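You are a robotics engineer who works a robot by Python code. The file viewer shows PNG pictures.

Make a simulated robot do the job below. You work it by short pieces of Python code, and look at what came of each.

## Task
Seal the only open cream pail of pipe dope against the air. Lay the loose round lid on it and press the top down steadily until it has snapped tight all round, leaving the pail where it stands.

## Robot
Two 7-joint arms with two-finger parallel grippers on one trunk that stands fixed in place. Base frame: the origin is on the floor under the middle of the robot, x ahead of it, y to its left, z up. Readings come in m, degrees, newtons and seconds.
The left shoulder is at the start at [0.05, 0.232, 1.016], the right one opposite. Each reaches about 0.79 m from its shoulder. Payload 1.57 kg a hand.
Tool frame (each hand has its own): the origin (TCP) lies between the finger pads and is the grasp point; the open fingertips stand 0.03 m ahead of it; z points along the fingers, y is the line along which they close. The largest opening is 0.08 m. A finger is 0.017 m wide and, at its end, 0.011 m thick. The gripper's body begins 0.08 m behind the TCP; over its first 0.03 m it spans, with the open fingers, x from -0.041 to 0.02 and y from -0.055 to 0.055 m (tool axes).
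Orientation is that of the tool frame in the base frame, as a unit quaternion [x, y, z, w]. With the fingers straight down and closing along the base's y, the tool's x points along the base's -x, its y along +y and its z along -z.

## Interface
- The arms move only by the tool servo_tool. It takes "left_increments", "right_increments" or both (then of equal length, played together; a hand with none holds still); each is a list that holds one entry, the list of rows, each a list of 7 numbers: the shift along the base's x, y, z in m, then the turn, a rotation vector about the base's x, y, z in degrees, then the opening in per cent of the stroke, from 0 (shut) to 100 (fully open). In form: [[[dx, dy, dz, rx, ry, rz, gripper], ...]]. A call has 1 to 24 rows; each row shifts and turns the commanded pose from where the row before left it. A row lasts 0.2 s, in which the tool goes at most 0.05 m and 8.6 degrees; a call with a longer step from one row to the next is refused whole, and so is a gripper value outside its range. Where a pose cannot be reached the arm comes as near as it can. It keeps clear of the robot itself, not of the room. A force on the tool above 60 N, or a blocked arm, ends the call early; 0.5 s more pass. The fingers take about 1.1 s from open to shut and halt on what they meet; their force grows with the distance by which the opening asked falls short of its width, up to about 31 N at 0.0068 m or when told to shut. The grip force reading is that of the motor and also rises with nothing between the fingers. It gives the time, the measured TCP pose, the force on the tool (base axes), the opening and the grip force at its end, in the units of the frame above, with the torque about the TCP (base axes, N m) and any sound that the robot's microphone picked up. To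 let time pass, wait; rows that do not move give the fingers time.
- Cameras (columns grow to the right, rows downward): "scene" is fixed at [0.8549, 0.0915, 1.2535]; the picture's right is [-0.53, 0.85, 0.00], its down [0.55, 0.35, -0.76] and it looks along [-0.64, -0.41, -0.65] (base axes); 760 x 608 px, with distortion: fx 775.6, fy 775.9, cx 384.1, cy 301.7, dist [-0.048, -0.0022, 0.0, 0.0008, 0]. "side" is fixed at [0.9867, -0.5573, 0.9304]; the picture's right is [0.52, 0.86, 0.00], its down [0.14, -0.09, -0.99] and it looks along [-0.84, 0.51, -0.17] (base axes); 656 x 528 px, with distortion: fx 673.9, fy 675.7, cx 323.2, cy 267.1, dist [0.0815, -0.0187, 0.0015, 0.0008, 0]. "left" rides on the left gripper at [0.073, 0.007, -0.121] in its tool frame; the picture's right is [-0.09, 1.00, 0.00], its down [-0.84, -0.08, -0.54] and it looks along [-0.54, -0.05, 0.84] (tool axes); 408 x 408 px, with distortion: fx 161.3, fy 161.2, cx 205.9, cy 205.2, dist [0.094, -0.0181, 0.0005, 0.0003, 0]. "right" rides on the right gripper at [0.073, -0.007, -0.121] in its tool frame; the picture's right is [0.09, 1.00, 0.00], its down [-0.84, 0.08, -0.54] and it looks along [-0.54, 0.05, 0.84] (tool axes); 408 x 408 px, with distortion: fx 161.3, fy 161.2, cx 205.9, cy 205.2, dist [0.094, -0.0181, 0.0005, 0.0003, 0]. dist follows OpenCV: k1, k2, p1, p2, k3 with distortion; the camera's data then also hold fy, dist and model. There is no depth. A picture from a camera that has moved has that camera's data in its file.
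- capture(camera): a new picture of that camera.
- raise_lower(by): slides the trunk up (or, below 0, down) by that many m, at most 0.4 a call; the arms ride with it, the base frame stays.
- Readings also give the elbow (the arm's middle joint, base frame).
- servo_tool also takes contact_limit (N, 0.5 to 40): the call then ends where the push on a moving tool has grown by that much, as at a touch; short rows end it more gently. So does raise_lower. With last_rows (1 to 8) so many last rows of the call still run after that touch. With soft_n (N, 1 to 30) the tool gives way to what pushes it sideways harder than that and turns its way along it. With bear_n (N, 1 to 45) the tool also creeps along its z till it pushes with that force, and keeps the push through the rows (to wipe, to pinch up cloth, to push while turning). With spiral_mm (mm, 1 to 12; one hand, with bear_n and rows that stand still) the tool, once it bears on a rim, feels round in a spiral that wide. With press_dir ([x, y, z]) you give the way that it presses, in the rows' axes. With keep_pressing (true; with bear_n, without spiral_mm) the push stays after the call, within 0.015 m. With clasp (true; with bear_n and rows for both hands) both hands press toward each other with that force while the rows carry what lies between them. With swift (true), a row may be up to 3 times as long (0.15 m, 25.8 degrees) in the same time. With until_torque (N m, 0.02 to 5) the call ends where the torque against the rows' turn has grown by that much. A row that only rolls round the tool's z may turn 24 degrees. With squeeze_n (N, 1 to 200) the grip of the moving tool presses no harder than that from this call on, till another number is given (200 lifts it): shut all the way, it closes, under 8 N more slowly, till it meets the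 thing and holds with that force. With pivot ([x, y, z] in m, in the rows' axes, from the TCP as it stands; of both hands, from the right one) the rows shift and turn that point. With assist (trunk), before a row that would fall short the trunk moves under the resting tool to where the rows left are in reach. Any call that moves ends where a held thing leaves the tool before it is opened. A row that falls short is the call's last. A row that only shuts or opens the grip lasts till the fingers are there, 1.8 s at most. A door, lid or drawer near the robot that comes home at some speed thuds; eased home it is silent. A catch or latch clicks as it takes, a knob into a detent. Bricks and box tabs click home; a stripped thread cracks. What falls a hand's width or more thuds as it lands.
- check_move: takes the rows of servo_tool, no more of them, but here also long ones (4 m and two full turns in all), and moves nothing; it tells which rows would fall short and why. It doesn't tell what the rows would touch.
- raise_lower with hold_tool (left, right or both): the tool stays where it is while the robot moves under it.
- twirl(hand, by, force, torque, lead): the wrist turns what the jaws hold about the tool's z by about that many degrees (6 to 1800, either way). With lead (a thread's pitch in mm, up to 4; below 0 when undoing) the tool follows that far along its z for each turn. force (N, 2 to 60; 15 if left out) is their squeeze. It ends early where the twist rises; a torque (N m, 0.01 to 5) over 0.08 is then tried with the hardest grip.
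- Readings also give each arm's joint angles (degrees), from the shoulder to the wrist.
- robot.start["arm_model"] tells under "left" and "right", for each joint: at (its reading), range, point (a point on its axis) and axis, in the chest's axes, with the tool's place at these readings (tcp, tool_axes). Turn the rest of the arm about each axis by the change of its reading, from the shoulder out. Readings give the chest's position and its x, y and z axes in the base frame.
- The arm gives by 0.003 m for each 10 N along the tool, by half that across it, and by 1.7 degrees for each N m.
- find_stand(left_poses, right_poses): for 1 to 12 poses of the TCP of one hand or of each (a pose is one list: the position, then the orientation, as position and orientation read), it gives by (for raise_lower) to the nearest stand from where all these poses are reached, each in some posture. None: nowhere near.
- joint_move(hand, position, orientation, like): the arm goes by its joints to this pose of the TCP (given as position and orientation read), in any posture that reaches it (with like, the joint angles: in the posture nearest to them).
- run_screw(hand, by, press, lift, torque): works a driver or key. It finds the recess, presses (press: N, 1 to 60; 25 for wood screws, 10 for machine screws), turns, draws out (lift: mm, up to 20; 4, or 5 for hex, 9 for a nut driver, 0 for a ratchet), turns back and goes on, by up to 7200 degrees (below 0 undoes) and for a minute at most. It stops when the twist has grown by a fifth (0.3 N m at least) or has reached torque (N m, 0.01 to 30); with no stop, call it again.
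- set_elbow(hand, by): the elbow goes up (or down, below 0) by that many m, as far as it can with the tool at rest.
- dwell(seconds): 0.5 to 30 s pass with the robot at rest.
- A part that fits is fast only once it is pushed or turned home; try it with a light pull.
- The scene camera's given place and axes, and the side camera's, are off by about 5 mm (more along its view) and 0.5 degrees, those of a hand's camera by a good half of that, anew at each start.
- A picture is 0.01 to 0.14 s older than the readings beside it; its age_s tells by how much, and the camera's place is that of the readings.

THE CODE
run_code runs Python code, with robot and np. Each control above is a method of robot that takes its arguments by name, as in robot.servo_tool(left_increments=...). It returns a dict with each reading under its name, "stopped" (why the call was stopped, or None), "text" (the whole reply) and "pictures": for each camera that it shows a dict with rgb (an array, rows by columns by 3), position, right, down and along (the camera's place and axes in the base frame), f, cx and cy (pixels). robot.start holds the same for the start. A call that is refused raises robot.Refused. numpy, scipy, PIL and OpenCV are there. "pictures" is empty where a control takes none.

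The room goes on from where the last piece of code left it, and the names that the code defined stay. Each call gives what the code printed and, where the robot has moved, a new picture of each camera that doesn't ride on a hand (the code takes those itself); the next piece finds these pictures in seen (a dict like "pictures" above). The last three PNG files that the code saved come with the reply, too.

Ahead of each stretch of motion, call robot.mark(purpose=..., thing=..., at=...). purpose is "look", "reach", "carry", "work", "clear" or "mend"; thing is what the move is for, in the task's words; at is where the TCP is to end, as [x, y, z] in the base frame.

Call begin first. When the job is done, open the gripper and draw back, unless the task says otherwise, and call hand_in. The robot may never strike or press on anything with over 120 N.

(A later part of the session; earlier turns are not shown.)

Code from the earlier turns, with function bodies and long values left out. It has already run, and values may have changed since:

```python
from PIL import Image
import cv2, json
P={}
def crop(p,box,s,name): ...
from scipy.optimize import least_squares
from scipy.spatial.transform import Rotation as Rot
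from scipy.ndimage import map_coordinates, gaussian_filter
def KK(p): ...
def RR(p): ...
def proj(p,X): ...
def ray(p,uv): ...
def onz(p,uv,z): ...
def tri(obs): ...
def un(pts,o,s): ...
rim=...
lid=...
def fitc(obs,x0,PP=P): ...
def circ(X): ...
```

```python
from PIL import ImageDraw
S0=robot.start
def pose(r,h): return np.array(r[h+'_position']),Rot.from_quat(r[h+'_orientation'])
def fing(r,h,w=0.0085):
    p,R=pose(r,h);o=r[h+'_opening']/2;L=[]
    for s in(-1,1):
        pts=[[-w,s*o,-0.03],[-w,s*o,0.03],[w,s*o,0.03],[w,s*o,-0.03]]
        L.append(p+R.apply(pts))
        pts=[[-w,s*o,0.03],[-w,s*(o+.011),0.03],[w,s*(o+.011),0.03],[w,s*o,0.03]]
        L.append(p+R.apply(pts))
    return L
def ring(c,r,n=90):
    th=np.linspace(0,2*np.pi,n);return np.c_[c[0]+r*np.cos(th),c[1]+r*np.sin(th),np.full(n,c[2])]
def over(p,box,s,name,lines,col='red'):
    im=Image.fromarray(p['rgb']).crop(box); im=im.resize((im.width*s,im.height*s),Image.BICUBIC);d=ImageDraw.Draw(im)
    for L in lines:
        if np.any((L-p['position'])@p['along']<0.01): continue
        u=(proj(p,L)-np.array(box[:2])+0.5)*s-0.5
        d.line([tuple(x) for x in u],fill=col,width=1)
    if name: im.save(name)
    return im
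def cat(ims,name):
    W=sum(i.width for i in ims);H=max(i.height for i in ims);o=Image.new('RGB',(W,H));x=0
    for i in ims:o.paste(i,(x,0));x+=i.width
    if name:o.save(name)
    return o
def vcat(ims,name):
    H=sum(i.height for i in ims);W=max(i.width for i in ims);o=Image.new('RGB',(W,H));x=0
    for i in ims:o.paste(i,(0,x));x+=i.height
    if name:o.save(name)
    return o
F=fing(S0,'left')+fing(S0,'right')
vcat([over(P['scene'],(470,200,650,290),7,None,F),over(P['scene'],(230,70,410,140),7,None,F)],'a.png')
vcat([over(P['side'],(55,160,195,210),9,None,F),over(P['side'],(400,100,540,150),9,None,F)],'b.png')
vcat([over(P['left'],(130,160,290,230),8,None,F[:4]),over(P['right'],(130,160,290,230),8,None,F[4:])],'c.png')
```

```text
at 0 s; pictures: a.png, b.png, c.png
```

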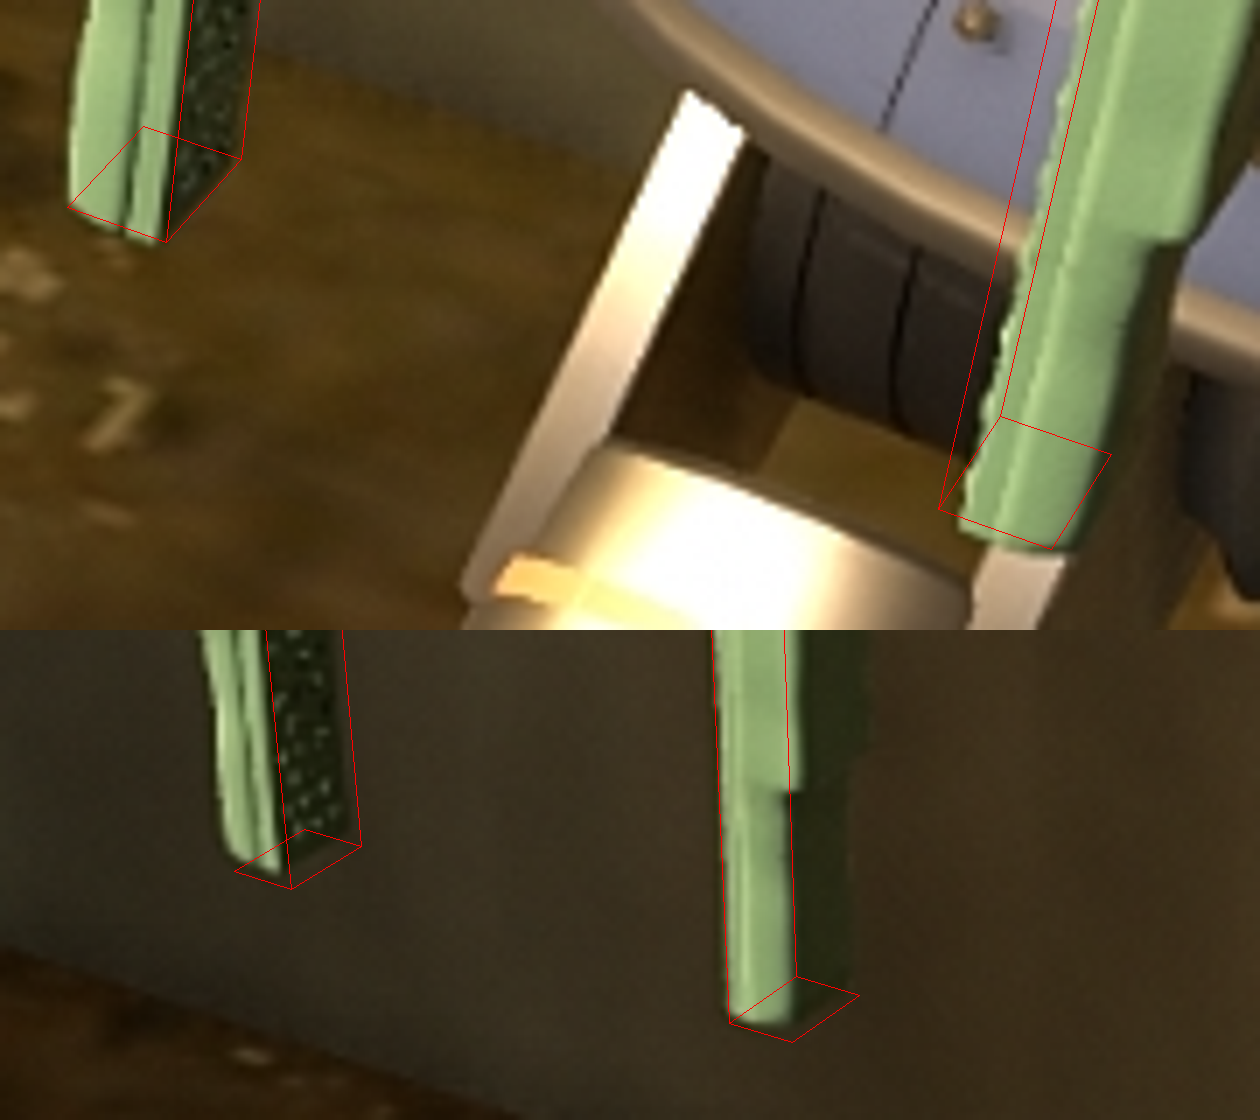

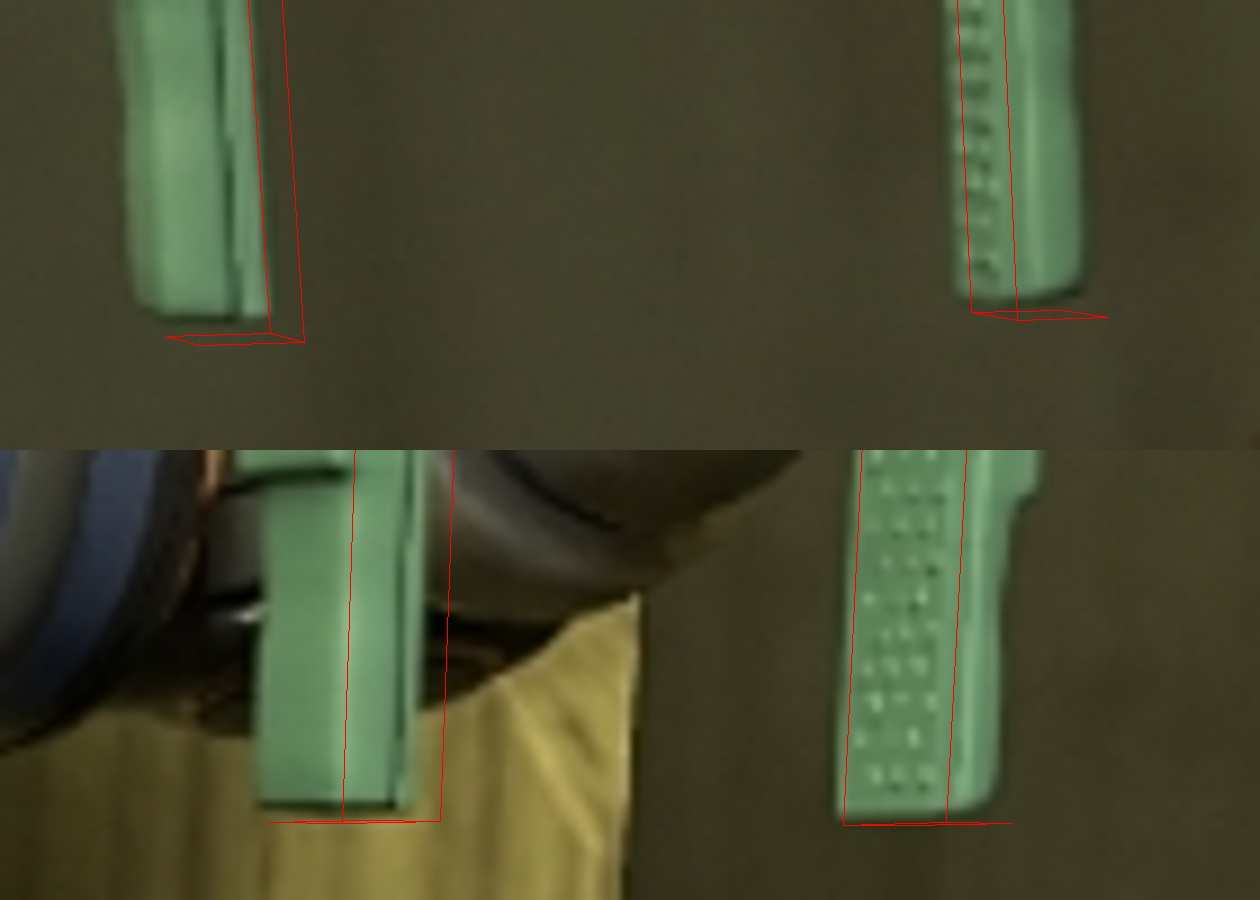

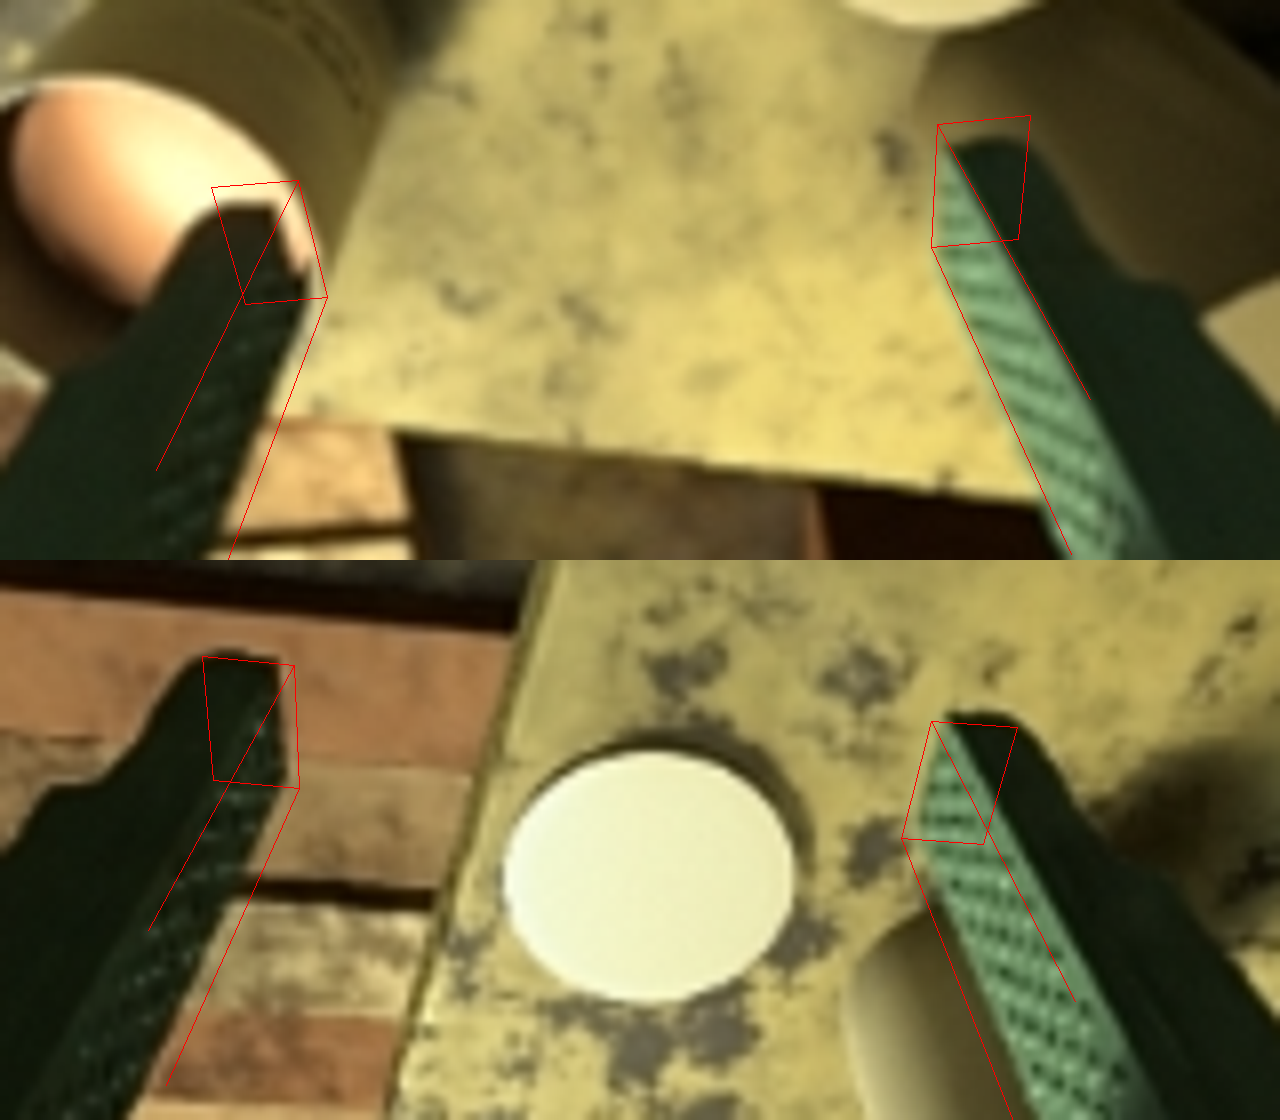

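```python
def ortho(p,z,xr=(0.2,0.75),yr=(-0.48,0.1),res=0.001):
    xs=np.arange(xr[0],xr[1],res);ys=np.arange(yr[0],yr[1],res)
    X,Y=np.meshgrid(xs,ys,indexing='ij');W=np.c_[X.ravel(),Y.ravel(),np.full(X.size,z)]
    u=proj(p,W).reshape(*X.shape,2).astype(np.float32)
    c=(W-p['position'])@RR(p).T; bad=((np.hypot(c[:,0],c[:,1])>1.75*c[:,2])).reshape(X.shape);u[bad]=-10
    return cv2.remap(p['rgb'],u[...,0],u[...,1],cv2.INTER_CUBIC)
O={c:ortho(P[c],0.579) for c in P}
Image.fromarray(np.vstack([np.hstack([O['scene'],O['side']]),np.hstack([O['left'],O['right']])])).save('a.png')
small={'left':un([(566,355),(590,300),(640,276),(680,297),(689,335),(665,387),(615,409),(578,390)],(0,0),2.5),
'side':un([(70,570),(130,532),(230,522),(350,538),(450,575),(486,612),(430,645),(320,652),(200,637),(110,608)],(470,230),4),
'right':un([(838,555),(865,520),(930,498),(970,523),(945,563),(875,585)],(0,0),2.5)}
for z in [0.65,0.66,0.67]: print(z,{c:circ(onz(P[c],uv,z)) for c,uv in small.items()})
tall={'left':un([(705,497),(765,479),(812,493),(826,522),(808,562),(775,585)],(0,0),2.5),
'scene':np.array([(594,600),(603,572),(630,549),(670,541),(715,549),(755,572)],float)}
for z in [0.83,0.85,0.87]: print(z,{c:circ(onz(P[c],uv,z)) for c,uv in tall.items()})
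t2=un([(822,490),(880,471),(920,480),(935,507),(905,553),(835,580),(800,577)],(0,0),2.5)
for z in [0.78,0.8,0.83,0.85,0.87]: print(z,circ(onz(P['left'],t2,z)))
```

```text
0.65 {'left': array([0.4557, 0.0708, 0.0606, 0.0005]), 'side': array([0.4182, 0.1012, 0.0615, 0.001 ]), 'right': array([0.4548, 0.0848, 0.0616, 0.0009])}
0.66 {'left': array([0.4535, 0.0684, 0.0592, 0.0005]), 'side': array([0.4385, 0.0777, 0.0593, 0.0009]), 'right': array([0.4483, 0.0729, 0.06  , 0.0009])}
0.67 {'left': array([0.4514, 0.0661, 0.0579, 0.0005]), 'side': array([0.4588, 0.0542, 0.0571, 0.0009]), 'right': array([0.4419, 0.061 , 0.0584, 0.0008])}
0.83 {'left': array([5.724e-01, 1.254e-01, 5.750e-02, 2.000e-04]), 'scene': array([5.836e-01, 1.303e-01, 5.880e-02, 4.000e-04])}
0.85 {'left': array([5.562e-01, 1.132e-01, 5.310e-02, 2.000e-04]), 'scene': array([5.964e-01, 1.285e-01, 5.600e-02, 3.000e-04])}
0.87 {'left': array([5.400e-01, 1.011e-01, 4.870e-02, 2.000e-04]), 'scene': array([6.092e-01, 1.266e-01, 5.320e-02, 3.000e-04])}
0.78 [6.060e-01 2.459e-01 5.940e-02 4.000e-04]
0.8 [5.902e-01 2.280e-01 5.560e-02 4.000e-04]
0.83 [5.666e-01 2.010e-01 4.980e-02 4.000e-04]
0.85 [5.508e-01 1.831e-01 4.600e-02 3.000e-04]
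0.87 [5.350e-01 1.651e-01 4.220e-02 3.000e-04]
at 0 s; pictures: a.png
```

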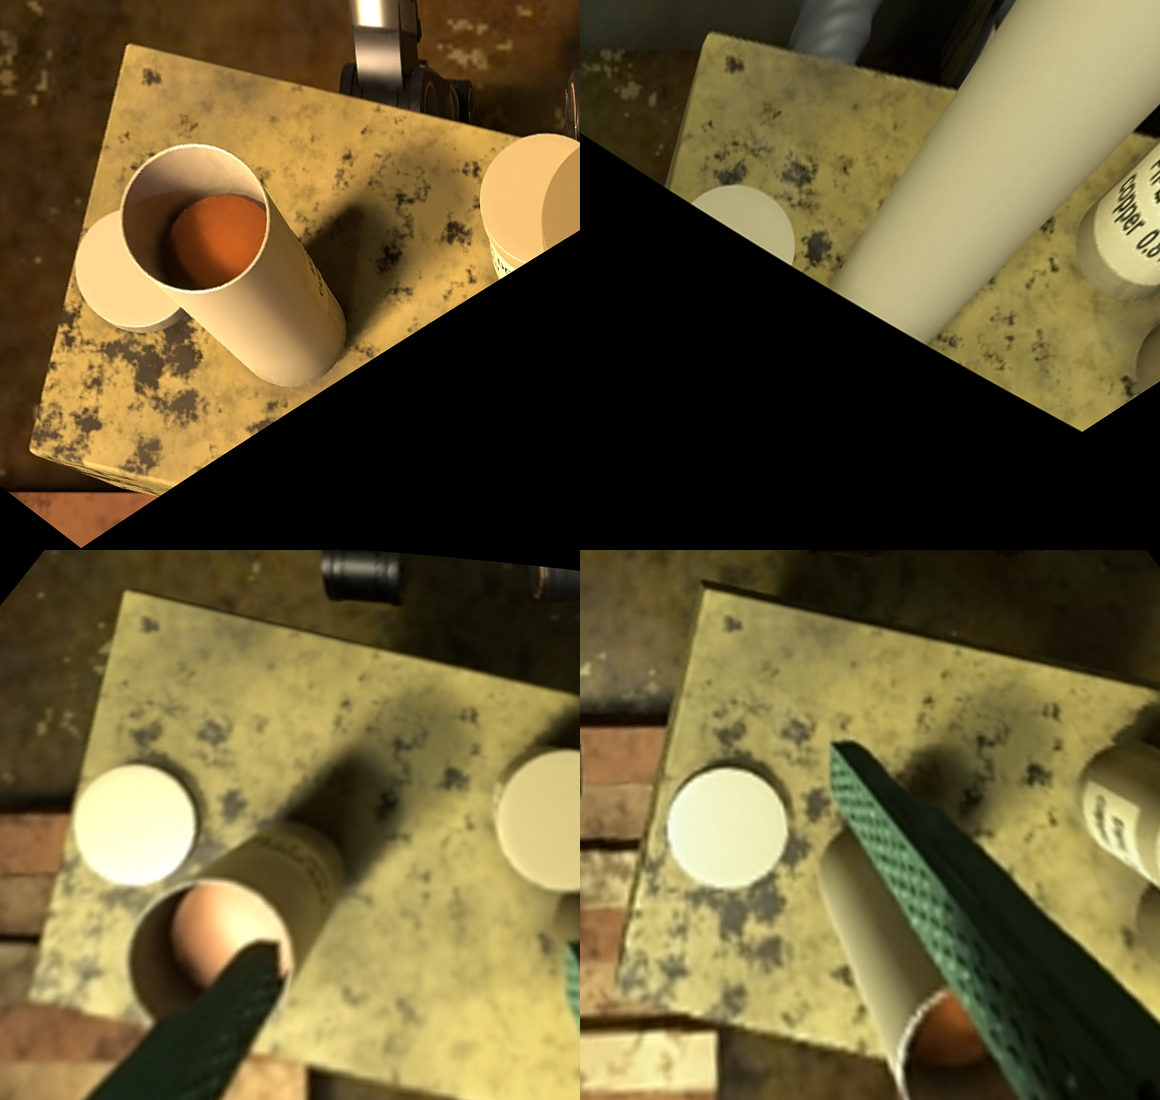

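```python
def gray(im): return cv2.cvtColor(im,cv2.COLOR_RGB2GRAY).astype(np.float32)
def match(A,B,pt,h=18,s=16,sig=1.5):
    a=gaussian_filter(np.log(gray(A)+10),sig);b=gaussian_filter(np.log(gray(B)+10),sig)
    x,y=pt;T=a[y-h:y+h+1,x-h:x+h+1];Sx=b[y-h-s:y+h+s+1,x-h-s:x+h+s+1]
    m=cv2.matchTemplate(Sx,T,cv2.TM_CCOEFF_NORMED);j,i=np.unravel_index(m.argmax(),m.shape)
    if not(0<i<2*s and 0<j<2*s): return None,0
    dx=0.5*(m[j,i-1]-m[j,i+1])/(m[j,i-1]-2*m[j,i]+m[j,i+1]);dy=0.5*(m[j-1,i]-m[j+1,i])/(m[j-1,i]-2*m[j,i]+m[j+1,i])
    return np.array([x+i-s+dx,y+j-s+dy]),m[j,i]
def o2w(pt,z=0.579): return np.array([0.2+pt[1]*0.001,-0.48+pt[0]*0.001,z])
feats=[('scene',(152,78),['side','left','right']),('scene',(455,232),['side','left','right']),('scene',(345,160),['side','left','right']),('scene',(465,165),['left','right']),
('scene',(180,405),['right']),('scene',(148,362),['right']),('scene',(145,452),['right']),('scene',(85,422),['right','left']),('scene',(100,355),['right','left']),
('right',(213,183),['side','left']),('right',(155,180),['side','left']),('left',(235,252),['side']),('scene',(385,125),['left','right']),('scene',(280,135),['side','left','right'])]
TF=[]
for c0,pt,cs in feats:
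    ob={c0:proj(P[c0],o2w(pt))[0]};s=''
    for c in cs:
        q,sc=match(O[c0],O[c],pt)
        s+=f' {c}:{None if q is None else np.round(q-pt,1)} {sc:.2f}'
        if sc>0.8: ob[c]=proj(P[c],o2w(q))[0]
    print(c0,pt,s)
    if len(ob)>1: TF.append(ob)
# fingertip corners: (camera, hand, tool x sign, tool y sign, pixel)
FO=[('scene','left',-1,-1,un([160,243],(470,200),7)),('scene','left',-1,1,un([958,530],(470,200),7)),
('scene','right',-1,-1,un([281,877-630],(230,70),7)),('scene','right',-1,1,un([728,1017-630],(230,70),7)),
('side','right',-1,-1,un([269,317],(55,160),9)),('side','right',1,1,un([958,295],(55,160),9)),
('side','left',-1,-1,un([415,808-450],(400,100),9)),('side','left',1,1,un([836,815-450],(400,100),9)),
('left','left',1,-1,un([277,201],(130,160),8)),('left','left',1,1,un([942,146],(130,160),8)),
('right','right',1,-1,un([280,656-560],(130,160),8)),('right','right',1,1,un([946,713-560],(130,160),8))]
FO=[(P[c],c,S0,h,sx,sy,uv) for c,h,sx,sy,uv in FO]
cams=['scene','side','left','right']
def corr(p,d):
    q=dict(p);M=RR(p);U,_,Vt=np.linalg.svd(M);M=U@Vt
    q['position']=p['position']+d[:3]@M
    M2=Rot.from_rotvec(d[3:]).as_matrix().T@M
    q['right'],q['down'],q['along']=M2;return q
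def cres(p,uv,c):
    X=onz(p,uv,c[2]);v=X[:,:2]-c[:2];th=np.arctan2(v[:,1],v[:,0])
    pt=lambda th:proj(p,np.c_[c[0]+c[3]*np.cos(th),c[1]+c[3]*np.sin(th),np.full(len(th),c[2])])
    for _ in range(3):
        a=pt(th);t=(pt(th+1e-3)-a)/1e-3
        th=th+np.clip(((uv-a)*t).sum(1)/(t*t).sum(1),-.2,.2)*0.7
    a=pt(th);t=pt(th+1e-3)-a;t/=np.linalg.norm(t,axis=1)[:,None]
    return (uv-a)[:,0]*t[:,1]-(uv-a)[:,1]*t[:,0]
RIM=[(P[c],c,uv) for c,uv in rim.items()];LID=[(P[c],c,uv) for c,uv in lid.items()]
TFF=[[(P[c],c,uv) for c,uv in ob.items()] for ob in TF]
def ba(x0=None,verbose=True):
    def f(x,split=False):
        D={c:x[6*i:6*i+6] for i,c in enumerate(cams)};zt=x[24];rc=x[25:29];lc=x[29:33];eo=x[33]
        o={}
        o['prior']=np.concatenate([D[c]/(np.array([.003,.003,.006,.006,.006,.006])*(1 if i<2 else .55)) for i,c in enumerate(cams)])
        t=[]
        for ob in TFF:
            Q=[corr(p,D[c]) for p,c,uv in ob];X=np.mean([onz(q,b[2],zt)[0] for q,b in zip(Q,ob)],0)
            for q,b in zip(Q,ob): t+=list((proj(q,X)[0]-b[2])/(0.8 if b[1] in('scene','side') else 0.4))
        o['tab']=np.array(t)
        o['rim']=np.concatenate([cres(corr(p,D[c]),uv,rc)/0.8 for p,c,uv in RIM])
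        o['lid']=np.concatenate([cres(corr(p,D[c]),uv,lc)/0.8 for p,c,uv in LID])
        t=[]
        for p,c,r,h,sx,sy,uv in FO:
            pp,R=pose(r,h);X=pp+R.apply([sx*0.0085,sy*(r[h+'_opening']/2+eo),0.03]);t+=list((proj(corr(p,D[c]),X)[0]-uv)/0.9)
        o['fing']=np.array(t)
        return o if split else np.concatenate(list(o.values()))
    if x0 is None: x0=np.r_[np.zeros(24),0.579,0.529,-0.19,0.753,0.0555,0.471,-0.335,0.593,0.0585,0.0015]
    s=least_squares(f,x0,x_scale=0.003,max_nfev=25)
    sd=np.sqrt(np.diag(np.linalg.inv(s.jac.T@s.jac)))
    if verbose:
        print({k:round(float(np.sqrt((v**2).mean())),2) for k,v in f(s.x,True).items()})
        print(np.round(s.x[:24].reshape(4,6),4));print(np.round(s.x[24:],4));print(np.round(sd[24:],4))
    return s.x
np.set_printoptions(suppress=True,linewidth=150)
xb=ba()
```

```text
scene (152, 78)  side:[  2.9 -12.4] 0.99 left:[-1.9 -2.2] 0.99 right:[ 1.1 -3. ] 0.99
scene (455, 232)  side:[15.5 -4.1] 0.69 left:[-2.  -3.7] 0.98 right:[ 0.9 -7.6] 0.99
scene (345, 160)  side:None 0.00 left:[-1.9 -3.3] 0.98 right:[ 0.8 -6.2] 0.99
scene (465, 165)  left:[-2.3 -3.9] 0.97 right:[-0.1 -8. ] 0.98
scene (180, 405)  right:[ 4.8 -4. ] 0.97
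scene (148, 362)  right:[ 4.4 -3.1] 0.96
scene (145, 452)  right:[ 5.7 -3.7] 0.95
scene (85, 422)  right:[ 5.8 -2.5] 0.97 left:[-0.3 -1.6] 0.94
scene (100, 355)  right:[ 4.8 -2.4] 0.98 left:[-0.8 -1.5] 0.96
right (213, 183)  side:[ 1.6 -7.1] 0.98 left:[-4.1  1.5] 0.98
right (155, 180)  side:[ 1.5 -9.8] 0.80 left:[-3.9  0.9] 1.00
left (235, 252)  side:[ 3.7 -7.1] 0.95
scene (385, 125)  left:[-2.  -4.1] 0.99 right:[ 0.4 -7.3] 0.98
scene (280, 135)  side:[  2.8 -12.4] 0.99 left:[-2.2 -3. ] 0.98 right:[ 0.6 -5.1] 0.99
{'prior': 0.65, 'tab': 0.2, 'rim': 0.61, 'lid': 0.39, 'fing': 0.36}
[[ 0.0007 -0.0003  0.0072  0.0009  0.0011 -0.0077]
 [ 0.0016 -0.001  -0.0001 -0.0043  0.0011 -0.0023]
 [ 0.0007 -0.0022  0.0017  0.      0.0028 -0.0008]
 [-0.      0.0006  0.0021 -0.0002 -0.0004  0.0051]]
[ 0.5801  0.5265 -0.1879  0.7515  0.0552  0.4703 -0.3338  0.5914  0.0579  0.0011]
[0.0009 0.0007 0.0005 0.0006 0.0002 0.0008 0.0007 0.0009 0.0003 0.0003]
at 0 s; pictures: none, as the robot has not moved
```

```python
ZT=0.580; LC=np.array([0.4703,-0.3338]); LR=0.058; PC=np.array([0.5265,-0.1879]); PZ=0.7515
def clasp_pose(h,c,zc,yaw,tilt,op=0.05,gap=0.0,cam_out=None):
    # yaw: angle of the left hand's outward direction from +y toward -x ; zc: height of the touching corners
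    a=np.radians(yaw);u=np.array([-np.sin(a),np.cos(a),0.])
    out=u if h=='left' else -u
    if cam_out is None: cam_out=(h=='left')
    t=np.radians(tilt);z=-np.sin(t)*out-np.cos(t)*np.array([0,0,1.])
    xo=np.cos(t)*out-np.sin(t)*np.array([0,0,1.])
    x=xo if cam_out else -xo
    R=Rot.from_matrix(np.c_[x,np.cross(z,x),z])
    corner=np.r_[c,zc]+out*(np.sqrt(LR**2-(op/2+0.001)**2)+gap)
    return corner+0.0085*xo-0.03*z,R
def pl(p,R): return [float(v) for v in np.r_[p,R.as_quat()]]
AM=S0['arm_model']
def fk(h,q,chest):
    m=AM[h];R=Rot.identity();t=np.zeros(3);pts=[]
    for i in range(7):
        p=np.array(m['point'][i]);pts.append(R.apply(p)+t+chest)
        Ri=Rot.from_rotvec(np.array(m['axis'][i])*np.radians(q[i]-m['at'][i]))
        t=t+R.apply(p-Ri.apply(p));R=R*Ri
    return R.apply(m['tcp'])+t+chest,R*Rot.from_matrix(np.array(m['tool_axes']).T),np.array(pts)
for tilt in (12,20,28):
  for yaw in (30,40,50):
    o=[]
    for h in('left','right'):
        p,R=clasp_pose(h,LC,ZT+0.007,yaw,tilt);w=p-R.apply([0,0,0.21]);sh=np.array([0.05,0.232*(1 if h=='left' else -1),0.84]);o.append(np.linalg.norm(w-sh))
    r=robot.find_stand(left_poses=[pl(*clasp_pose('left',LC,ZT+0.007,yaw,tilt))],right_poses=[pl(*clasp_pose('right',LC,ZT+0.007,yaw,tilt))])
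    print('lid',tilt,yaw,np.round(o,3),r['text'])
  for yaw in (10,20,30):
    o=[]
    for h in('left','right'):
        p,R=clasp_pose(h,PC,PZ+0.03,yaw,tilt);w=p-R.apply([0,0,0.21]);sh=np.array([0.05,0.232*(1 if h=='left' else -1),0.84]);o.append(np.linalg.norm(w-sh))
    r=robot.find_stand(left_poses=[pl(*clasp_pose('left',PC,PZ+0.03,yaw,tilt))],right_poses=[pl(*clasp_pose('right',PC,PZ+0.03,yaw,tilt))])
    print('pail',tilt,yaw,np.round(o,3),r['text'])
```

```text
lid 12 30 [0.596 0.515] by: None
lid 12 40 [0.595 0.526] by: None
lid 12 50 [0.599 0.534] by: None
pail 12 10 [0.58  0.529] by: None
pail 12 20 [0.569 0.546] by: 0.0
pail 12 30 [0.56  0.562] by: 0.0
lid 20 30 [0.565 0.541] by: None
lid 20 40 [0.564 0.554] by: None
lid 20 50 [0.569 0.564] by: None
pail 20 10 [0.556 0.536] by: 0.0
pail 20 20 [0.541 0.557] by: 0.0
pail 20 30 [0.529 0.577] by: None
lid 28 30 [0.536 0.567] by: None
lid 28 40 [0.535 0.582] by: None
lid 28 50 [0.541 0.593] by: None
pail 28 10 [0.533 0.543] by: 0.0
pail 28 20 [0.513 0.568] by: 0.0
pail 28 30 [0.498 0.591] by: None
at 0 s; pictures: scene, side
```

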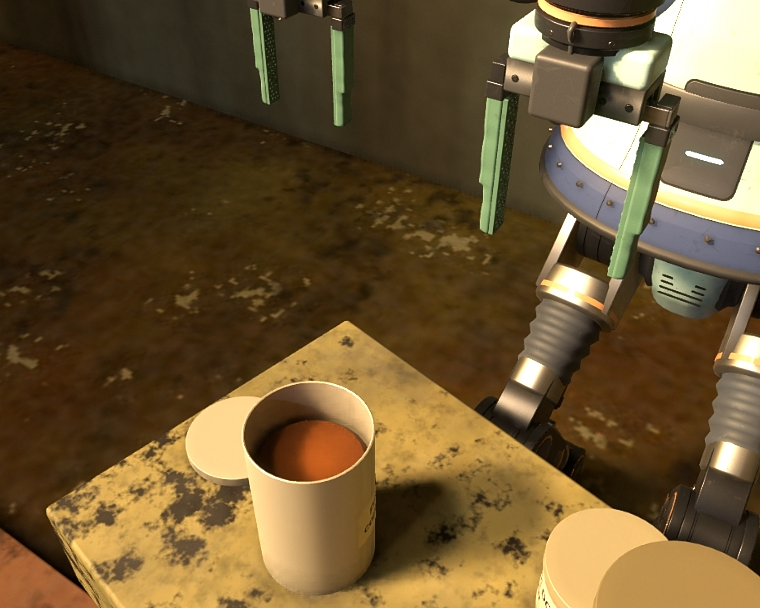

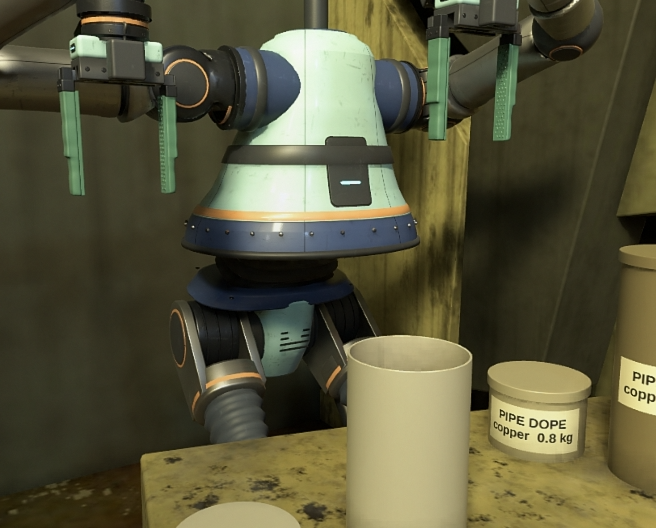

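```python
for h,tilts,yaws in (('left',(20,28,36,45,55,65),(30,40,50,60)),('right',(0,10,20,28),(20,30,40,50))):
  for tilt in tilts:
    s=f'{h} {tilt}: '
    for yaw in yaws:
        r=robot.find_stand(**{h+'_poses':[pl(*clasp_pose(h,LC,ZT+0.008,yaw,tilt))]})
        s+=f' yaw{yaw} {r["text"]};'
    print(s)
```

```text
left 20:  yaw30 by: None; yaw40 by: None; yaw50 by: None; yaw60 by: None;
left 28:  yaw30 by: None; yaw40 by: None; yaw50 by: None; yaw60 by: None;
left 36:  yaw30 by: -0.1; yaw40 by: -0.1; yaw50 by: None; yaw60 by: None;
left 45:  yaw30 by: -0.1; yaw40 by: -0.1; yaw50 by: None; yaw60 by: None;
left 55:  yaw30 by: -0.1; yaw40 by: -0.1; yaw50 by: -0.1; yaw60 by: None;
left 65:  yaw30 by: -0.1; yaw40 by: -0.1; yaw50 by: None; yaw60 by: None;
right 0:  yaw20 by: -0.1; yaw30 by: -0.1; yaw40 by: -0.1; yaw50 by: -0.1;
right 10:  yaw20 by: -0.1; yaw30 by: -0.1; yaw40 by: -0.1; yaw50 by: -0.1;
right 20:  yaw20 by: -0.1; yaw30 by: -0.1; yaw40 by: None; yaw50 by: None;
right 28:  yaw20 by: None; yaw30 by: None; yaw40 by: None; yaw50 by: None;
at 0 s; pictures: scene, side
```

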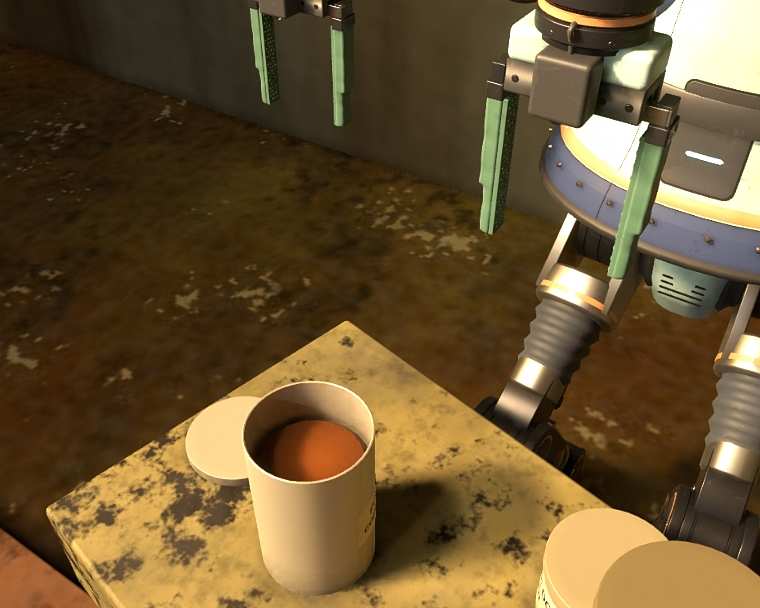

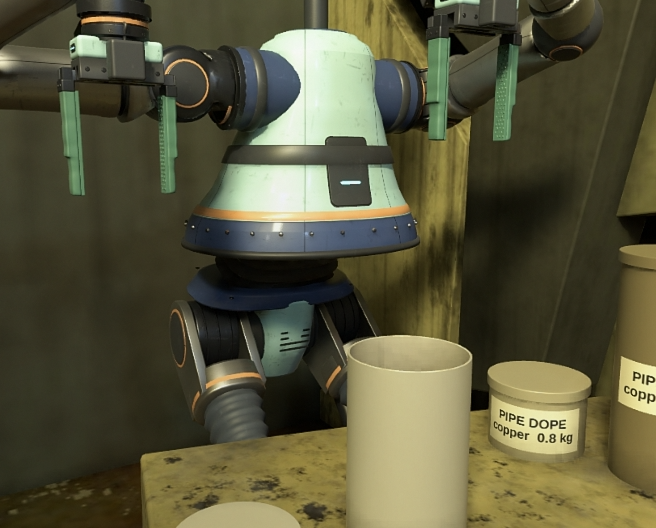

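```python
from scipy.optimize import minimize
def ik(h,p,R,cz,q0):
    rg=np.array(AM[h]['range']);ch=np.array([0.0006,-0.0006,cz])
    def eq(x):
        a,B,_=fk(h,x[:7]*57.3,ch);return np.r_[(a-p)*3,(B*R.inv()).as_rotvec()]
    def ine(x): return np.r_[x[:7]-rg[:,0]/57.3-x[7],rg[:,1]/57.3-x[:7]-x[7],0.4-x[7]]
    s=minimize(lambda x:-x[7]+0.002*((x[:7]-np.array(q0)/57.3)**2).sum(),np.r_[np.array(q0)/57.3,0],constraints=[{'type':'eq','fun':eq},{'type':'ineq','fun':ine}],method='SLSQP',options={'maxiter':60})
    q=s.x[:7]*57.3
    return np.round(q),round(s.x[7]*57.3,1),round(np.abs(eq(s.x)).max(),4),np.round(fk(h,q,ch)[2][3],3)
qL=S0['left_joint angles'];qR=[70,40,70,50,80,-90,0]
print(ik('right',*pose(S0,'right'),1.0168,S0['right_joint angles']))
for cz in (0.917,0.88):
    for yaw,s in ((42,0.08),(42,0.11)):
        a=np.radians(yaw);c=LC+s*np.array([-np.sin(a),np.cos(a)])
        print(cz,'L lid',yaw,s,ik('left',*clasp_pose('left',c,ZT+.007,yaw,20),cz,qL))
    for t in (12,18): print(cz,'R lid',t,ik('right',*clasp_pose('right',LC,ZT+.007,42,t,gap=0.008),cz,S0['right_joint angles']))
    for yaw in (15,22):
        print(cz,'L pail',yaw,ik('left',*clasp_pose('left',PC,PZ+.03,yaw,20),cz,qL))
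        for t in (12,18): print(cz,'R pail',yaw,t,ik('right',*clasp_pose('right',PC,PZ+.03,yaw,t),cz,S0['right_joint angles']))
```

```text
(array([ -61.,   89.,   86.,  129.,  106., -110.,   41.]), np.float64(5.2), np.float64(0.0), array([ 0.063, -0.528,  1.022]))
0.917 L lid 42 0.08 (array([  69.,  -19.,  -90.,   71., -125.,   75., -136.]), np.float64(3.9), np.float64(0.0), array([0.304, 0.116, 0.818]))
0.917 L lid 42 0.11 (array([  67.,  -14.,  -90.,   81., -128.,   78., -132.]), np.float64(8.6), np.float64(0.0), array([0.309, 0.139, 0.808]))
0.917 R lid 12 (array([-75., 155.,   6.,  50., 173., -65.,  30.]), np.float64(-8.8), np.float64(0.0), array([ 0.314, -0.356,  0.968]))
0.917 R lid 18 (array([-83., 156.,   4.,  35., 181., -78.,  26.]), np.float64(-16.9), np.float64(0.0), array([ 0.321, -0.35 ,  0.931]))
0.917 L pail 15 (array([  94.,   -5.,  -76.,   57.,  -90.,   84., -193.]), np.float64(-20.9), np.float64(0.0), array([0.341, 0.185, 0.94 ]))
0.917 R pail 15 12 (array([-65., 146.,  61.,  62., 127., -87.,  96.]), np.float64(1.3), np.float64(0.0), array([ 0.284, -0.384,  1.016]))
0.917 R pail 15 18 (array([-65., 146.,  57.,  58., 135., -86.,  91.]), np.float64(1.3), np.float64(0.0), array([ 0.284, -0.385,  1.015]))
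0.917 L pail 22 (array([  95.,   -4.,  -79.,   61.,  -90.,   82., -182.]), np.float64(-10.0), np.float64(0.0), array([0.341, 0.19 , 0.946]))
0.917 R pail 22 12 (array([-67., 148.,  64.,  57., 125., -90.,  88.]), np.float64(-1.4), np.float64(0.0), array([ 0.294, -0.372,  1.009]))
0.917 R pail 22 18 (array([-68., 149.,  61.,  51., 133., -91.,  83.]), np.float64(-2.0), np.float64(0.0), array([ 0.297, -0.369,  1.006]))
0.88 L lid 42 0.08 (array([  76.,  -19.,  -90.,   73., -119.,   76., -134.]), np.float64(4.0), np.float64(0.0), array([0.314, 0.117, 0.813]))
0.88 L lid 42 0.11 (array([  75.,  -14.,  -90.,   83., -121.,   79., -129.]), np.float64(8.5), np.float64(0.0), array([0.321, 0.139, 0.805]))
0.88 R lid 12 (array([-70., 151.,  13.,  53., 162., -69.,  35.]), np.float64(-3.7), np.float64(0.0), array([ 0.3  , -0.373,  0.951]))
0.88 R lid 18 (array([-77., 154.,   8.,  40., 175., -79.,  28.]), np.float64(-10.6), np.float64(0.0), array([ 0.314, -0.358,  0.922]))
0.88 L pail 15 (array([  97.,   -7.,  -72.,   53.,  -90.,   88., -194.]), np.float64(-22.0), np.float64(0.0), array([0.338, 0.176, 0.92 ]))
0.88 R pail 15 12 (array([-65., 146.,  69.,  58., 123., -94.,  98.]), np.float64(0.8), np.float64(0.0), array([ 0.285, -0.381,  0.981]))
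0.88 R pail 15 18 (array([-65., 146.,  65.,  55., 130., -93.,  93.]), np.float64(1.1), np.float64(0.0), array([ 0.284, -0.383,  0.98 ]))
0.88 L pail 22 (array([  98.,   -6.,  -75.,   58.,  -90.,   86., -183.]), np.float64(-11.2), np.float64(0.0), array([0.338, 0.183, 0.924]))
0.88 R pail 22 12 (array([-68., 149.,  73.,  53., 120., -97.,  89.]), np.float64(-2.0), np.float64(0.0), array([ 0.296, -0.368,  0.973]))
0.88 R pail 22 18 (array([-69., 150.,  70.,  47., 127., -98.,  85.]), np.float64(-2.6), np.float64(0.0), array([ 0.299, -0.365,  0.97 ]))
at 0 s; pictures: none, as the robot has not moved
```

```python
qR=[90,30,-70,50,100,-90,0]
for cz in (0.917,0.88):
    for yaw,s in ((42,0.10),):
        a=np.radians(yaw);c=LC+s*np.array([-np.sin(a),np.cos(a)])
        print(cz,'L lid',yaw,s,ik('left',*clasp_pose('left',c,ZT+.007,yaw,20,cam_out=False),cz,[70,-15,-90,80,-120,78,40]))
    for co in (False,True):
      for t in (12,18): print(cz,'R lid',co,t,ik('right',*clasp_pose('right',LC,ZT+.007,42,t,gap=0.008,cam_out=co),cz,qR))
    for yaw in (15,22):
        print(cz,'L pail',yaw,ik('left',*clasp_pose('left',PC,PZ+.03,yaw,20,cam_out=False),cz,[70,-15,-90,80,-120,78,40]))
        for co in (False,True):
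          for t in (12,18): print(cz,'R pail',co,yaw,t,ik('right',*clasp_pose('right',PC,PZ+.03,yaw,t,cam_out=co),cz,qR))
```

```text
0.917 L lid 42 0.1 (array([  67.,  -16.,  -90.,   78., -127.,   77.,   47.]), np.float64(7.1), np.float64(0.0), array([0.307, 0.132, 0.81 ]))
0.917 R lid False 12 (array([ 75.,  45., -81.,  50.,  93., -89.,  52.]), np.float64(22.9), np.float64(0.0), array([ 0.267, -0.426,  0.863]))
0.917 R lid False 18 (array([ 78.,  39., -88.,  35., 102., -92.,  43.]), np.float64(22.9), np.float64(0.0), array([ 0.287, -0.402,  0.867]))
0.917 R lid True 12 (array([  78.,   45.,  -87.,   50.,   96.,  -87., -128.]), np.float64(22.9), np.float64(0.0), array([ 0.268, -0.427,  0.87 ]))
0.917 R lid True 18 (array([  78.,   39.,  -88.,   35.,  102.,  -92., -137.]), np.float64(22.9), np.float64(0.0), array([ 0.287, -0.402,  0.867]))
0.917 L pail 15 (array([101.,  -4., -89.,  57., -76.,  76., -14.]), np.float64(18.6), np.float64(0.0), array([0.337, 0.189, 0.973]))
0.917 R pail False 15 12 (array([ 108.,   37., -104.,   62.,  116.,  -92.,  100.]), np.float64(22.9), np.float64(0.0), array([ 0.288, -0.393,  0.989]))
0.917 R pail False 15 18 (array([ 107.,   37., -104.,   58.,  121.,  -92.,   96.]), np.float64(22.9), np.float64(0.0), array([ 0.287, -0.396,  0.984]))
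0.917 R pail True 15 12 (array([ 108.,   37., -104.,   62.,  116.,  -92.,  -80.]), np.float64(22.9), np.float64(0.0), array([ 0.288, -0.393,  0.989]))
0.917 R pail True 15 18 (array([ 107.,   37., -104.,   58.,  121.,  -92.,  -84.]), np.float64(22.9), np.float64(0.0), array([ 0.287, -0.396,  0.984]))
0.917 L pail 22 (array([101.,  -4., -90.,  61., -79.,  75.,  -3.]), np.float64(19.5), np.float64(0.0), array([0.338, 0.193, 0.975]))
0.917 R pail False 22 12 (array([ 110.,   33., -110.,   57.,  121.,  -92.,   90.]), np.float64(22.9), np.float64(0.0), array([ 0.296, -0.376,  0.998]))
0.917 R pail False 22 18 (array([ 110.,   32., -115.,   51.,  130.,  -92.,   84.]), np.float64(22.9), np.float64(0.0), array([ 0.298, -0.372,  0.999]))
0.917 R pail True 22 12 (array([ 110.,   33., -110.,   57.,  121.,  -92.,  -90.]), np.float64(22.9), np.float64(0.0), array([ 0.296, -0.376,  0.998]))
0.917 R pail True 22 18 (array([ 110.,   32., -115.,   51.,  130.,  -92.,  -96.]), np.float64(22.9), np.float64(0.0), array([ 0.298, -0.372,  0.999]))
0.88 L lid 42 0.1 (array([  75.,  -16.,  -90.,   80., -120.,   78.,   49.]), np.float64(7.1), np.float64(0.0), array([0.318, 0.132, 0.807]))
0.88 R lid False 12 (array([ 81.,  47., -85.,  53.,  95., -92.,  54.]), np.float64(22.9), np.float64(0.0), array([ 0.265, -0.433,  0.847]))
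0.88 R lid False 18 (array([  87.,   41., -101.,   40.,  112.,  -92.,   45.]), np.float64(22.9), np.float64(0.0), array([ 0.285, -0.411,  0.862]))
0.88 R lid True 12 (array([  82.,   47.,  -88.,   53.,   98.,  -91., -126.]), np.float64(22.9), np.float64(0.0), array([ 0.266, -0.433,  0.852]))
0.88 R lid True 18 (array([  87.,   41., -101.,   40.,  112.,  -92., -135.]), np.float64(22.9), np.float64(0.0), array([ 0.285, -0.411,  0.862]))
0.88 L pail 15 (array([105.,  -6., -89.,  53., -72.,  79., -15.]), np.float64(17.3), np.float64(0.0), array([0.331, 0.182, 0.958]))
0.88 R pail False 15 12 (array([ 117.,   33., -116.,   58.,  126.,  -92.,   96.]), np.float64(22.9), np.float64(0.0), array([ 0.283, -0.378,  0.989]))
0.88 R pail False 15 18 (array([ 117.,   33., -118.,   55.,  133.,  -92.,   92.]), np.float64(22.9), np.float64(0.0), array([ 0.283, -0.38 ,  0.985]))
0.88 R pail True 15 12 (array([ 117.,   33., -116.,   58.,  126.,  -92.,  -84.]), np.float64(22.9), np.float64(0.0), array([ 0.283, -0.378,  0.989]))
0.88 R pail True 15 18 (array([ 117.,   33., -118.,   55.,  133.,  -92.,  -88.]), np.float64(22.9), np.float64(0.0), array([ 0.283, -0.38 ,  0.985]))
0.88 L pail 22 (array([106.,  -5., -89.,  58., -74.,  78.,  -4.]), np.float64(18.4), np.float64(0.0), array([0.331, 0.188, 0.961]))
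0.88 R pail False 22 12 (array([ 119.,   28., -124.,   53.,  133.,  -92.,   85.]), np.float64(22.9), np.float64(0.0), array([ 0.29 , -0.357,  0.999]))
0.88 R pail False 22 18 (array([ 117.,   28., -126.,   47.,  140.,  -94.,   81.]), np.float64(21.1), np.float64(0.0), array([ 0.295, -0.355,  0.992]))
0.88 R pail True 22 12 (array([ 119.,   28., -124.,   53.,  133.,  -92.,  -95.]), np.float64(22.9), np.float64(0.0), array([ 0.29 , -0.357,  0.999]))
0.88 R pail True 22 18 (array([ 117.,   28., -126.,   47.,  140.,  -94.,  -99.]), np.float64(21.1), np.float64(0.0), array([ 0.295, -0.355,  0.992]))
at 0 s; pictures: none, as the robot has not moved
```

```python
TL,TR=20,16; YAW=42; OP=0.05; G=OP/0.08*100
a=np.radians(YAW);U=np.array([-np.sin(a),np.cos(a)]);LC2=LC+0.10*U
def poseL(c,zc,yaw=YAW,gap=0,t=TL): return clasp_pose('left',c,zc,yaw,t,OP,gap,False)
def poseR(c,zc,yaw=YAW,gap=0,t=TR): return clasp_pose('right',c,zc,yaw,t,OP,gap,True)
def ease(n,k=0.2):
    t=(np.arange(n)+.5)/n;v=np.minimum(1,np.minimum(t,1-t)/k);return np.r_[0,np.cumsum(v)/v.sum()]
def rows_from(ps,Rs,g):
    g=np.broadcast_to(g,len(ps)-1)
    return [[float(v) for v in np.r_[ps[i+1]-ps[i],(Rs[i+1]*Rs[i].inv()).as_rotvec(degrees=True),g[i]]] for i in range(len(ps)-1)]
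def path(A,B,n,g,via=None):
    s=ease(n);rv=(B[1]*A[1].inv()).as_rotvec();m=(A[0]+B[0])/2 if via is None else np.array(via)
    return rows_from([(1-t)**2*A[0]+2*t*(1-t)*m+t*t*B[0] for t in s],[Rot.from_rotvec(rv*t)*A[1] for t in s],g)
up=np.array([0,0,0.12])
KL=[poseL(LC2,ZT+.04,gap=.005),poseL(LC2,ZT+.007,gap=.005),poseL(LC2,ZT+.007),poseL(LC2,PZ+.03,38),poseL(PC,PZ+.03,18),poseL(PC,PZ,18)]
KR=[poseR(LC,ZT+.04,gap=.01),poseR(LC,ZT+.007,gap=.008),poseR(LC2,ZT+.007),poseR(LC2,PZ+.03,38),poseR(PC,PZ+.03,18),poseR(PC,PZ,18)]
def krows(h,K): 
    p,R=pose(S0,h);return rows_from([p]+[k[0]+up for k in K],[R]+[k[1] for k in K],G)
r=robot.check_move(left_increments=[krows('left',KL)],right_increments=[krows('right',KR)])
print(r)
print(LC2,[np.round(k[0],3) for k in KL],[np.round(k[0],3) for k in KR])
```

```text
{'stopped': None, 'text': 'right hand would fall short: row 1, 2, 3 (row 1: joint 1, 2 at its end (1 is at the shoulder); short by 0.017 m and 8.0 degrees; another posture of the arm reaches the last pose; with assist the robot looks for a place from which the rows are in reach)', 'right hand would fall short': 'row 1, 2, 3 (row 1: joint 1, 2 at its end (1 is at the shoulder); short by 0.017 m and 8.0 degrees; another posture of the arm reaches the last pose; with assist the robot looks for a place from which the rows are in reach)', 'pictures': {}}
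[ 0.40338694 -0.25948552] [array([ 0.353, -0.204,  0.645]), array([ 0.353, -0.204,  0.612]), array([ 0.356, -0.207,  0.612]), array([ 0.36 , -0.204,  0.807]), array([ 0.505, -0.121,  0.807]), array([ 0.505, -0.121,  0.777])] [array([ 0.523, -0.392,  0.646]), array([ 0.521, -0.39 ,  0.613]), array([ 0.449, -0.31 ,  0.613]), array([ 0.445, -0.313,  0.808]), array([ 0.548, -0.253,  0.808]), array([ 0.548, -0.253,  0.778])]
at 0 s; pictures: scene, side
```

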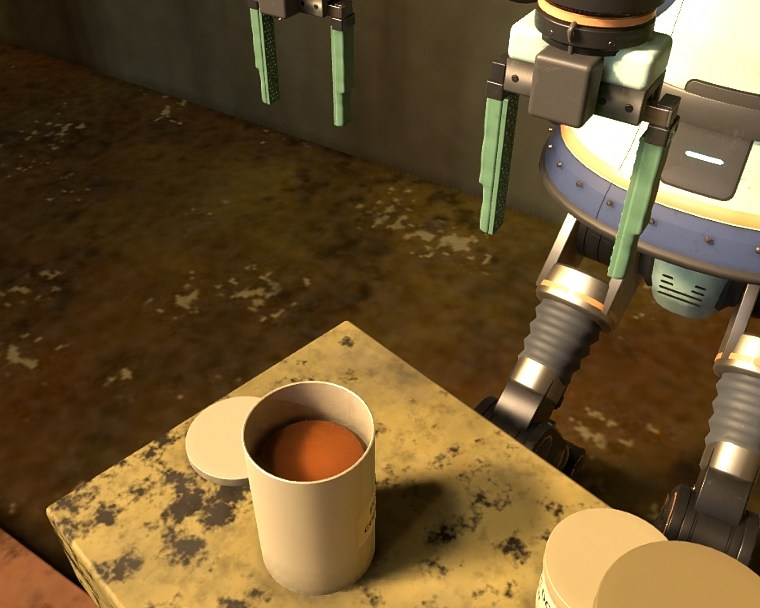

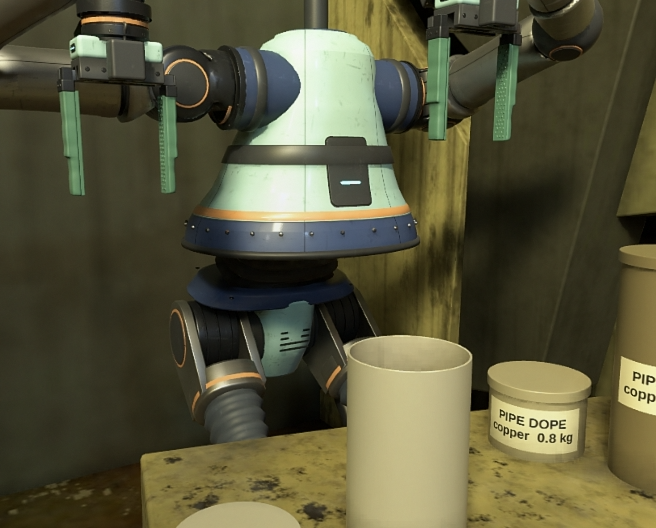

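```python
qg=ik('right',KR[0][0]+up,KR[0][1],1.0168,[85,42,-92,45,103,-90,-133]);print(qg)
q0=np.array(S0['right_joint angles'])
for t in np.linspace(0,1,11):
    p,R,pts=fk('right',q0+(qg[0]-q0)*t,np.array(S0['chest position']));print(np.round(p,3),np.round(R.apply([0,0,1]),2),np.round(pts[3],3))
```

```text
(array([  89.,   43., -100.,   44.,  109.,  -92., -132.]), np.float64(22.9), np.float64(0.0), array([ 0.279, -0.42 ,  1.008]))
[ 0.277 -0.368  0.915] [-0. -0. -1.] [ 0.068 -0.527  1.013]
[ 0.298 -0.372  0.897] [-0.04  0.16 -0.99] [ 0.074 -0.526  0.99 ]
[ 0.321 -0.371  0.875] [-0.08  0.31 -0.95] [ 0.086 -0.522  0.968]
[ 0.346 -0.366  0.85 ] [-0.12  0.43 -0.9 ] [ 0.105 -0.515  0.95 ]
[ 0.371 -0.356  0.824] [-0.15  0.5  -0.85] [ 0.128 -0.506  0.938]
[ 0.396 -0.345  0.799] [-0.19  0.54 -0.82] [ 0.155 -0.495  0.932]
[ 0.42  -0.335  0.776] [-0.22  0.55 -0.81] [ 0.183 -0.482  0.933]
[ 0.444 -0.332  0.758] [-0.25  0.52 -0.82] [ 0.212 -0.468  0.941]
[ 0.47  -0.339  0.747] [-0.25  0.45 -0.86] [ 0.238 -0.453  0.958]
[ 0.497 -0.359  0.75 ] [-0.23  0.34 -0.91] [ 0.261 -0.436  0.98 ]
[ 0.526 -0.394  0.77 ] [-0.17  0.2  -0.96] [ 0.279 -0.419  1.009]
at 0 s; pictures: none, as the robot has not moved
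```

```python
def show(r):
    print('stopped:',r['stopped'],'t',r.get('t'))
    for h in('left','right'):
        if h+'_position' in r: print(h,r[h+'_position'],'F',r[h+'_wrist_force'],'T',r[h+'_wrist_torque'],'op',r[h+'_opening'],'g',r[h+'_grasp_force'],'q',r[h+'_joint angles'],'elb',r[h+'_elbow'])
    std={'stopped','text','t','pictures','chest axes'}|{h+s for h in('left','right') for s in('_position','_orientation','_wrist_force','_wrist_torque','_opening','_grasp_force','_joint angles','_elbow')}
    print({k:v for k,v in r.items() if k not in std})
def err(r,h,T):
    p,R=pose(r,h);return np.round((p-T[0])*1000,1),np.round((R*T[1].inv()).as_rotvec(degrees=True),2)
tp=KR[0][0]+np.array([0,0,0.17])
robot.mark(purpose='reach',thing='loose round lid',at=[float(v) for v in KR[1][0]])
r=robot.joint_move(hand='right',position=[float(v) for v in tp],orientation=[float(v) for v in KR[0][1].as_quat()],like=[89,43,-96,45,106,-94,-132])
show(r)
if r['stopped'] is None:
    r=robot.raise_lower(by=-0.12);show(r)
    RL=path(pose(r,'left'),KL[0],22,G,via=[0.355,-0.19,0.82]);RRr=path(pose(r,'right'),KR[0],22,G)
    print(np.abs(np.array(RL)).max(0))
    print(robot.check_move(left_increments=[RL],right_increments=[RRr])['text'])
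```

```text
stopped: None t 3.9
left [0.4344, -0.0389, 0.9703] F [0.1, 0.0, -0.2] T [0.03, 0.02, -0.02] op 0.0799 g 0.0 q [104.0, 0.1, -76.4, 69.9, -81.1, 107.3, -107.2] elb [0.3348, 0.2129, 1.0935]
right [0.5224, -0.3921, 0.8174] F [0.4, -0.5, 0.0] T [-0.02, -0.01, -0.02] op 0.0801 g 0.0 q [89.9, 43.7, -89.2, 45.0, 101.7, -101.0, -129.6] elb [0.2784, -0.4221, 1.0134]
{'trunk travel left (down, up)': [-0.185, 0.258], 'chest position': [0.0003, -0.0001, 1.0154]}
stopped: None t 5.9
left [0.4345, -0.0397, 0.8506] F [0.6, 0.6, 0.4] T [-0.01, -0.01, -0.01] op 0.0799 g 0.0 q [104.1, 0.0, -76.2, 69.7, -81.0, 107.6, -107.2] elb [0.3367, 0.2105, 0.9711]
right [0.5235, -0.3923, 0.698] F [-0.7, 0.7, 0.2] T [-0.02, -0.01, -0.03] op 0.0801 g 0.1 q [90.6, 43.8, -90.6, 45.2, 102.7, -100.7, -129.5] elb [0.2752, -0.424, 0.899]
{'trunk travel left (down, up)': [-0.065, 0.378], 'chest position': [-0.0003, 0.0006, 0.8948]}
[ 0.00785818  0.01500788  0.01766501  1.30340667  0.58031404  7.39198657 62.5       ]
every row is in reach
at 6 s; pictures: scene, side
```

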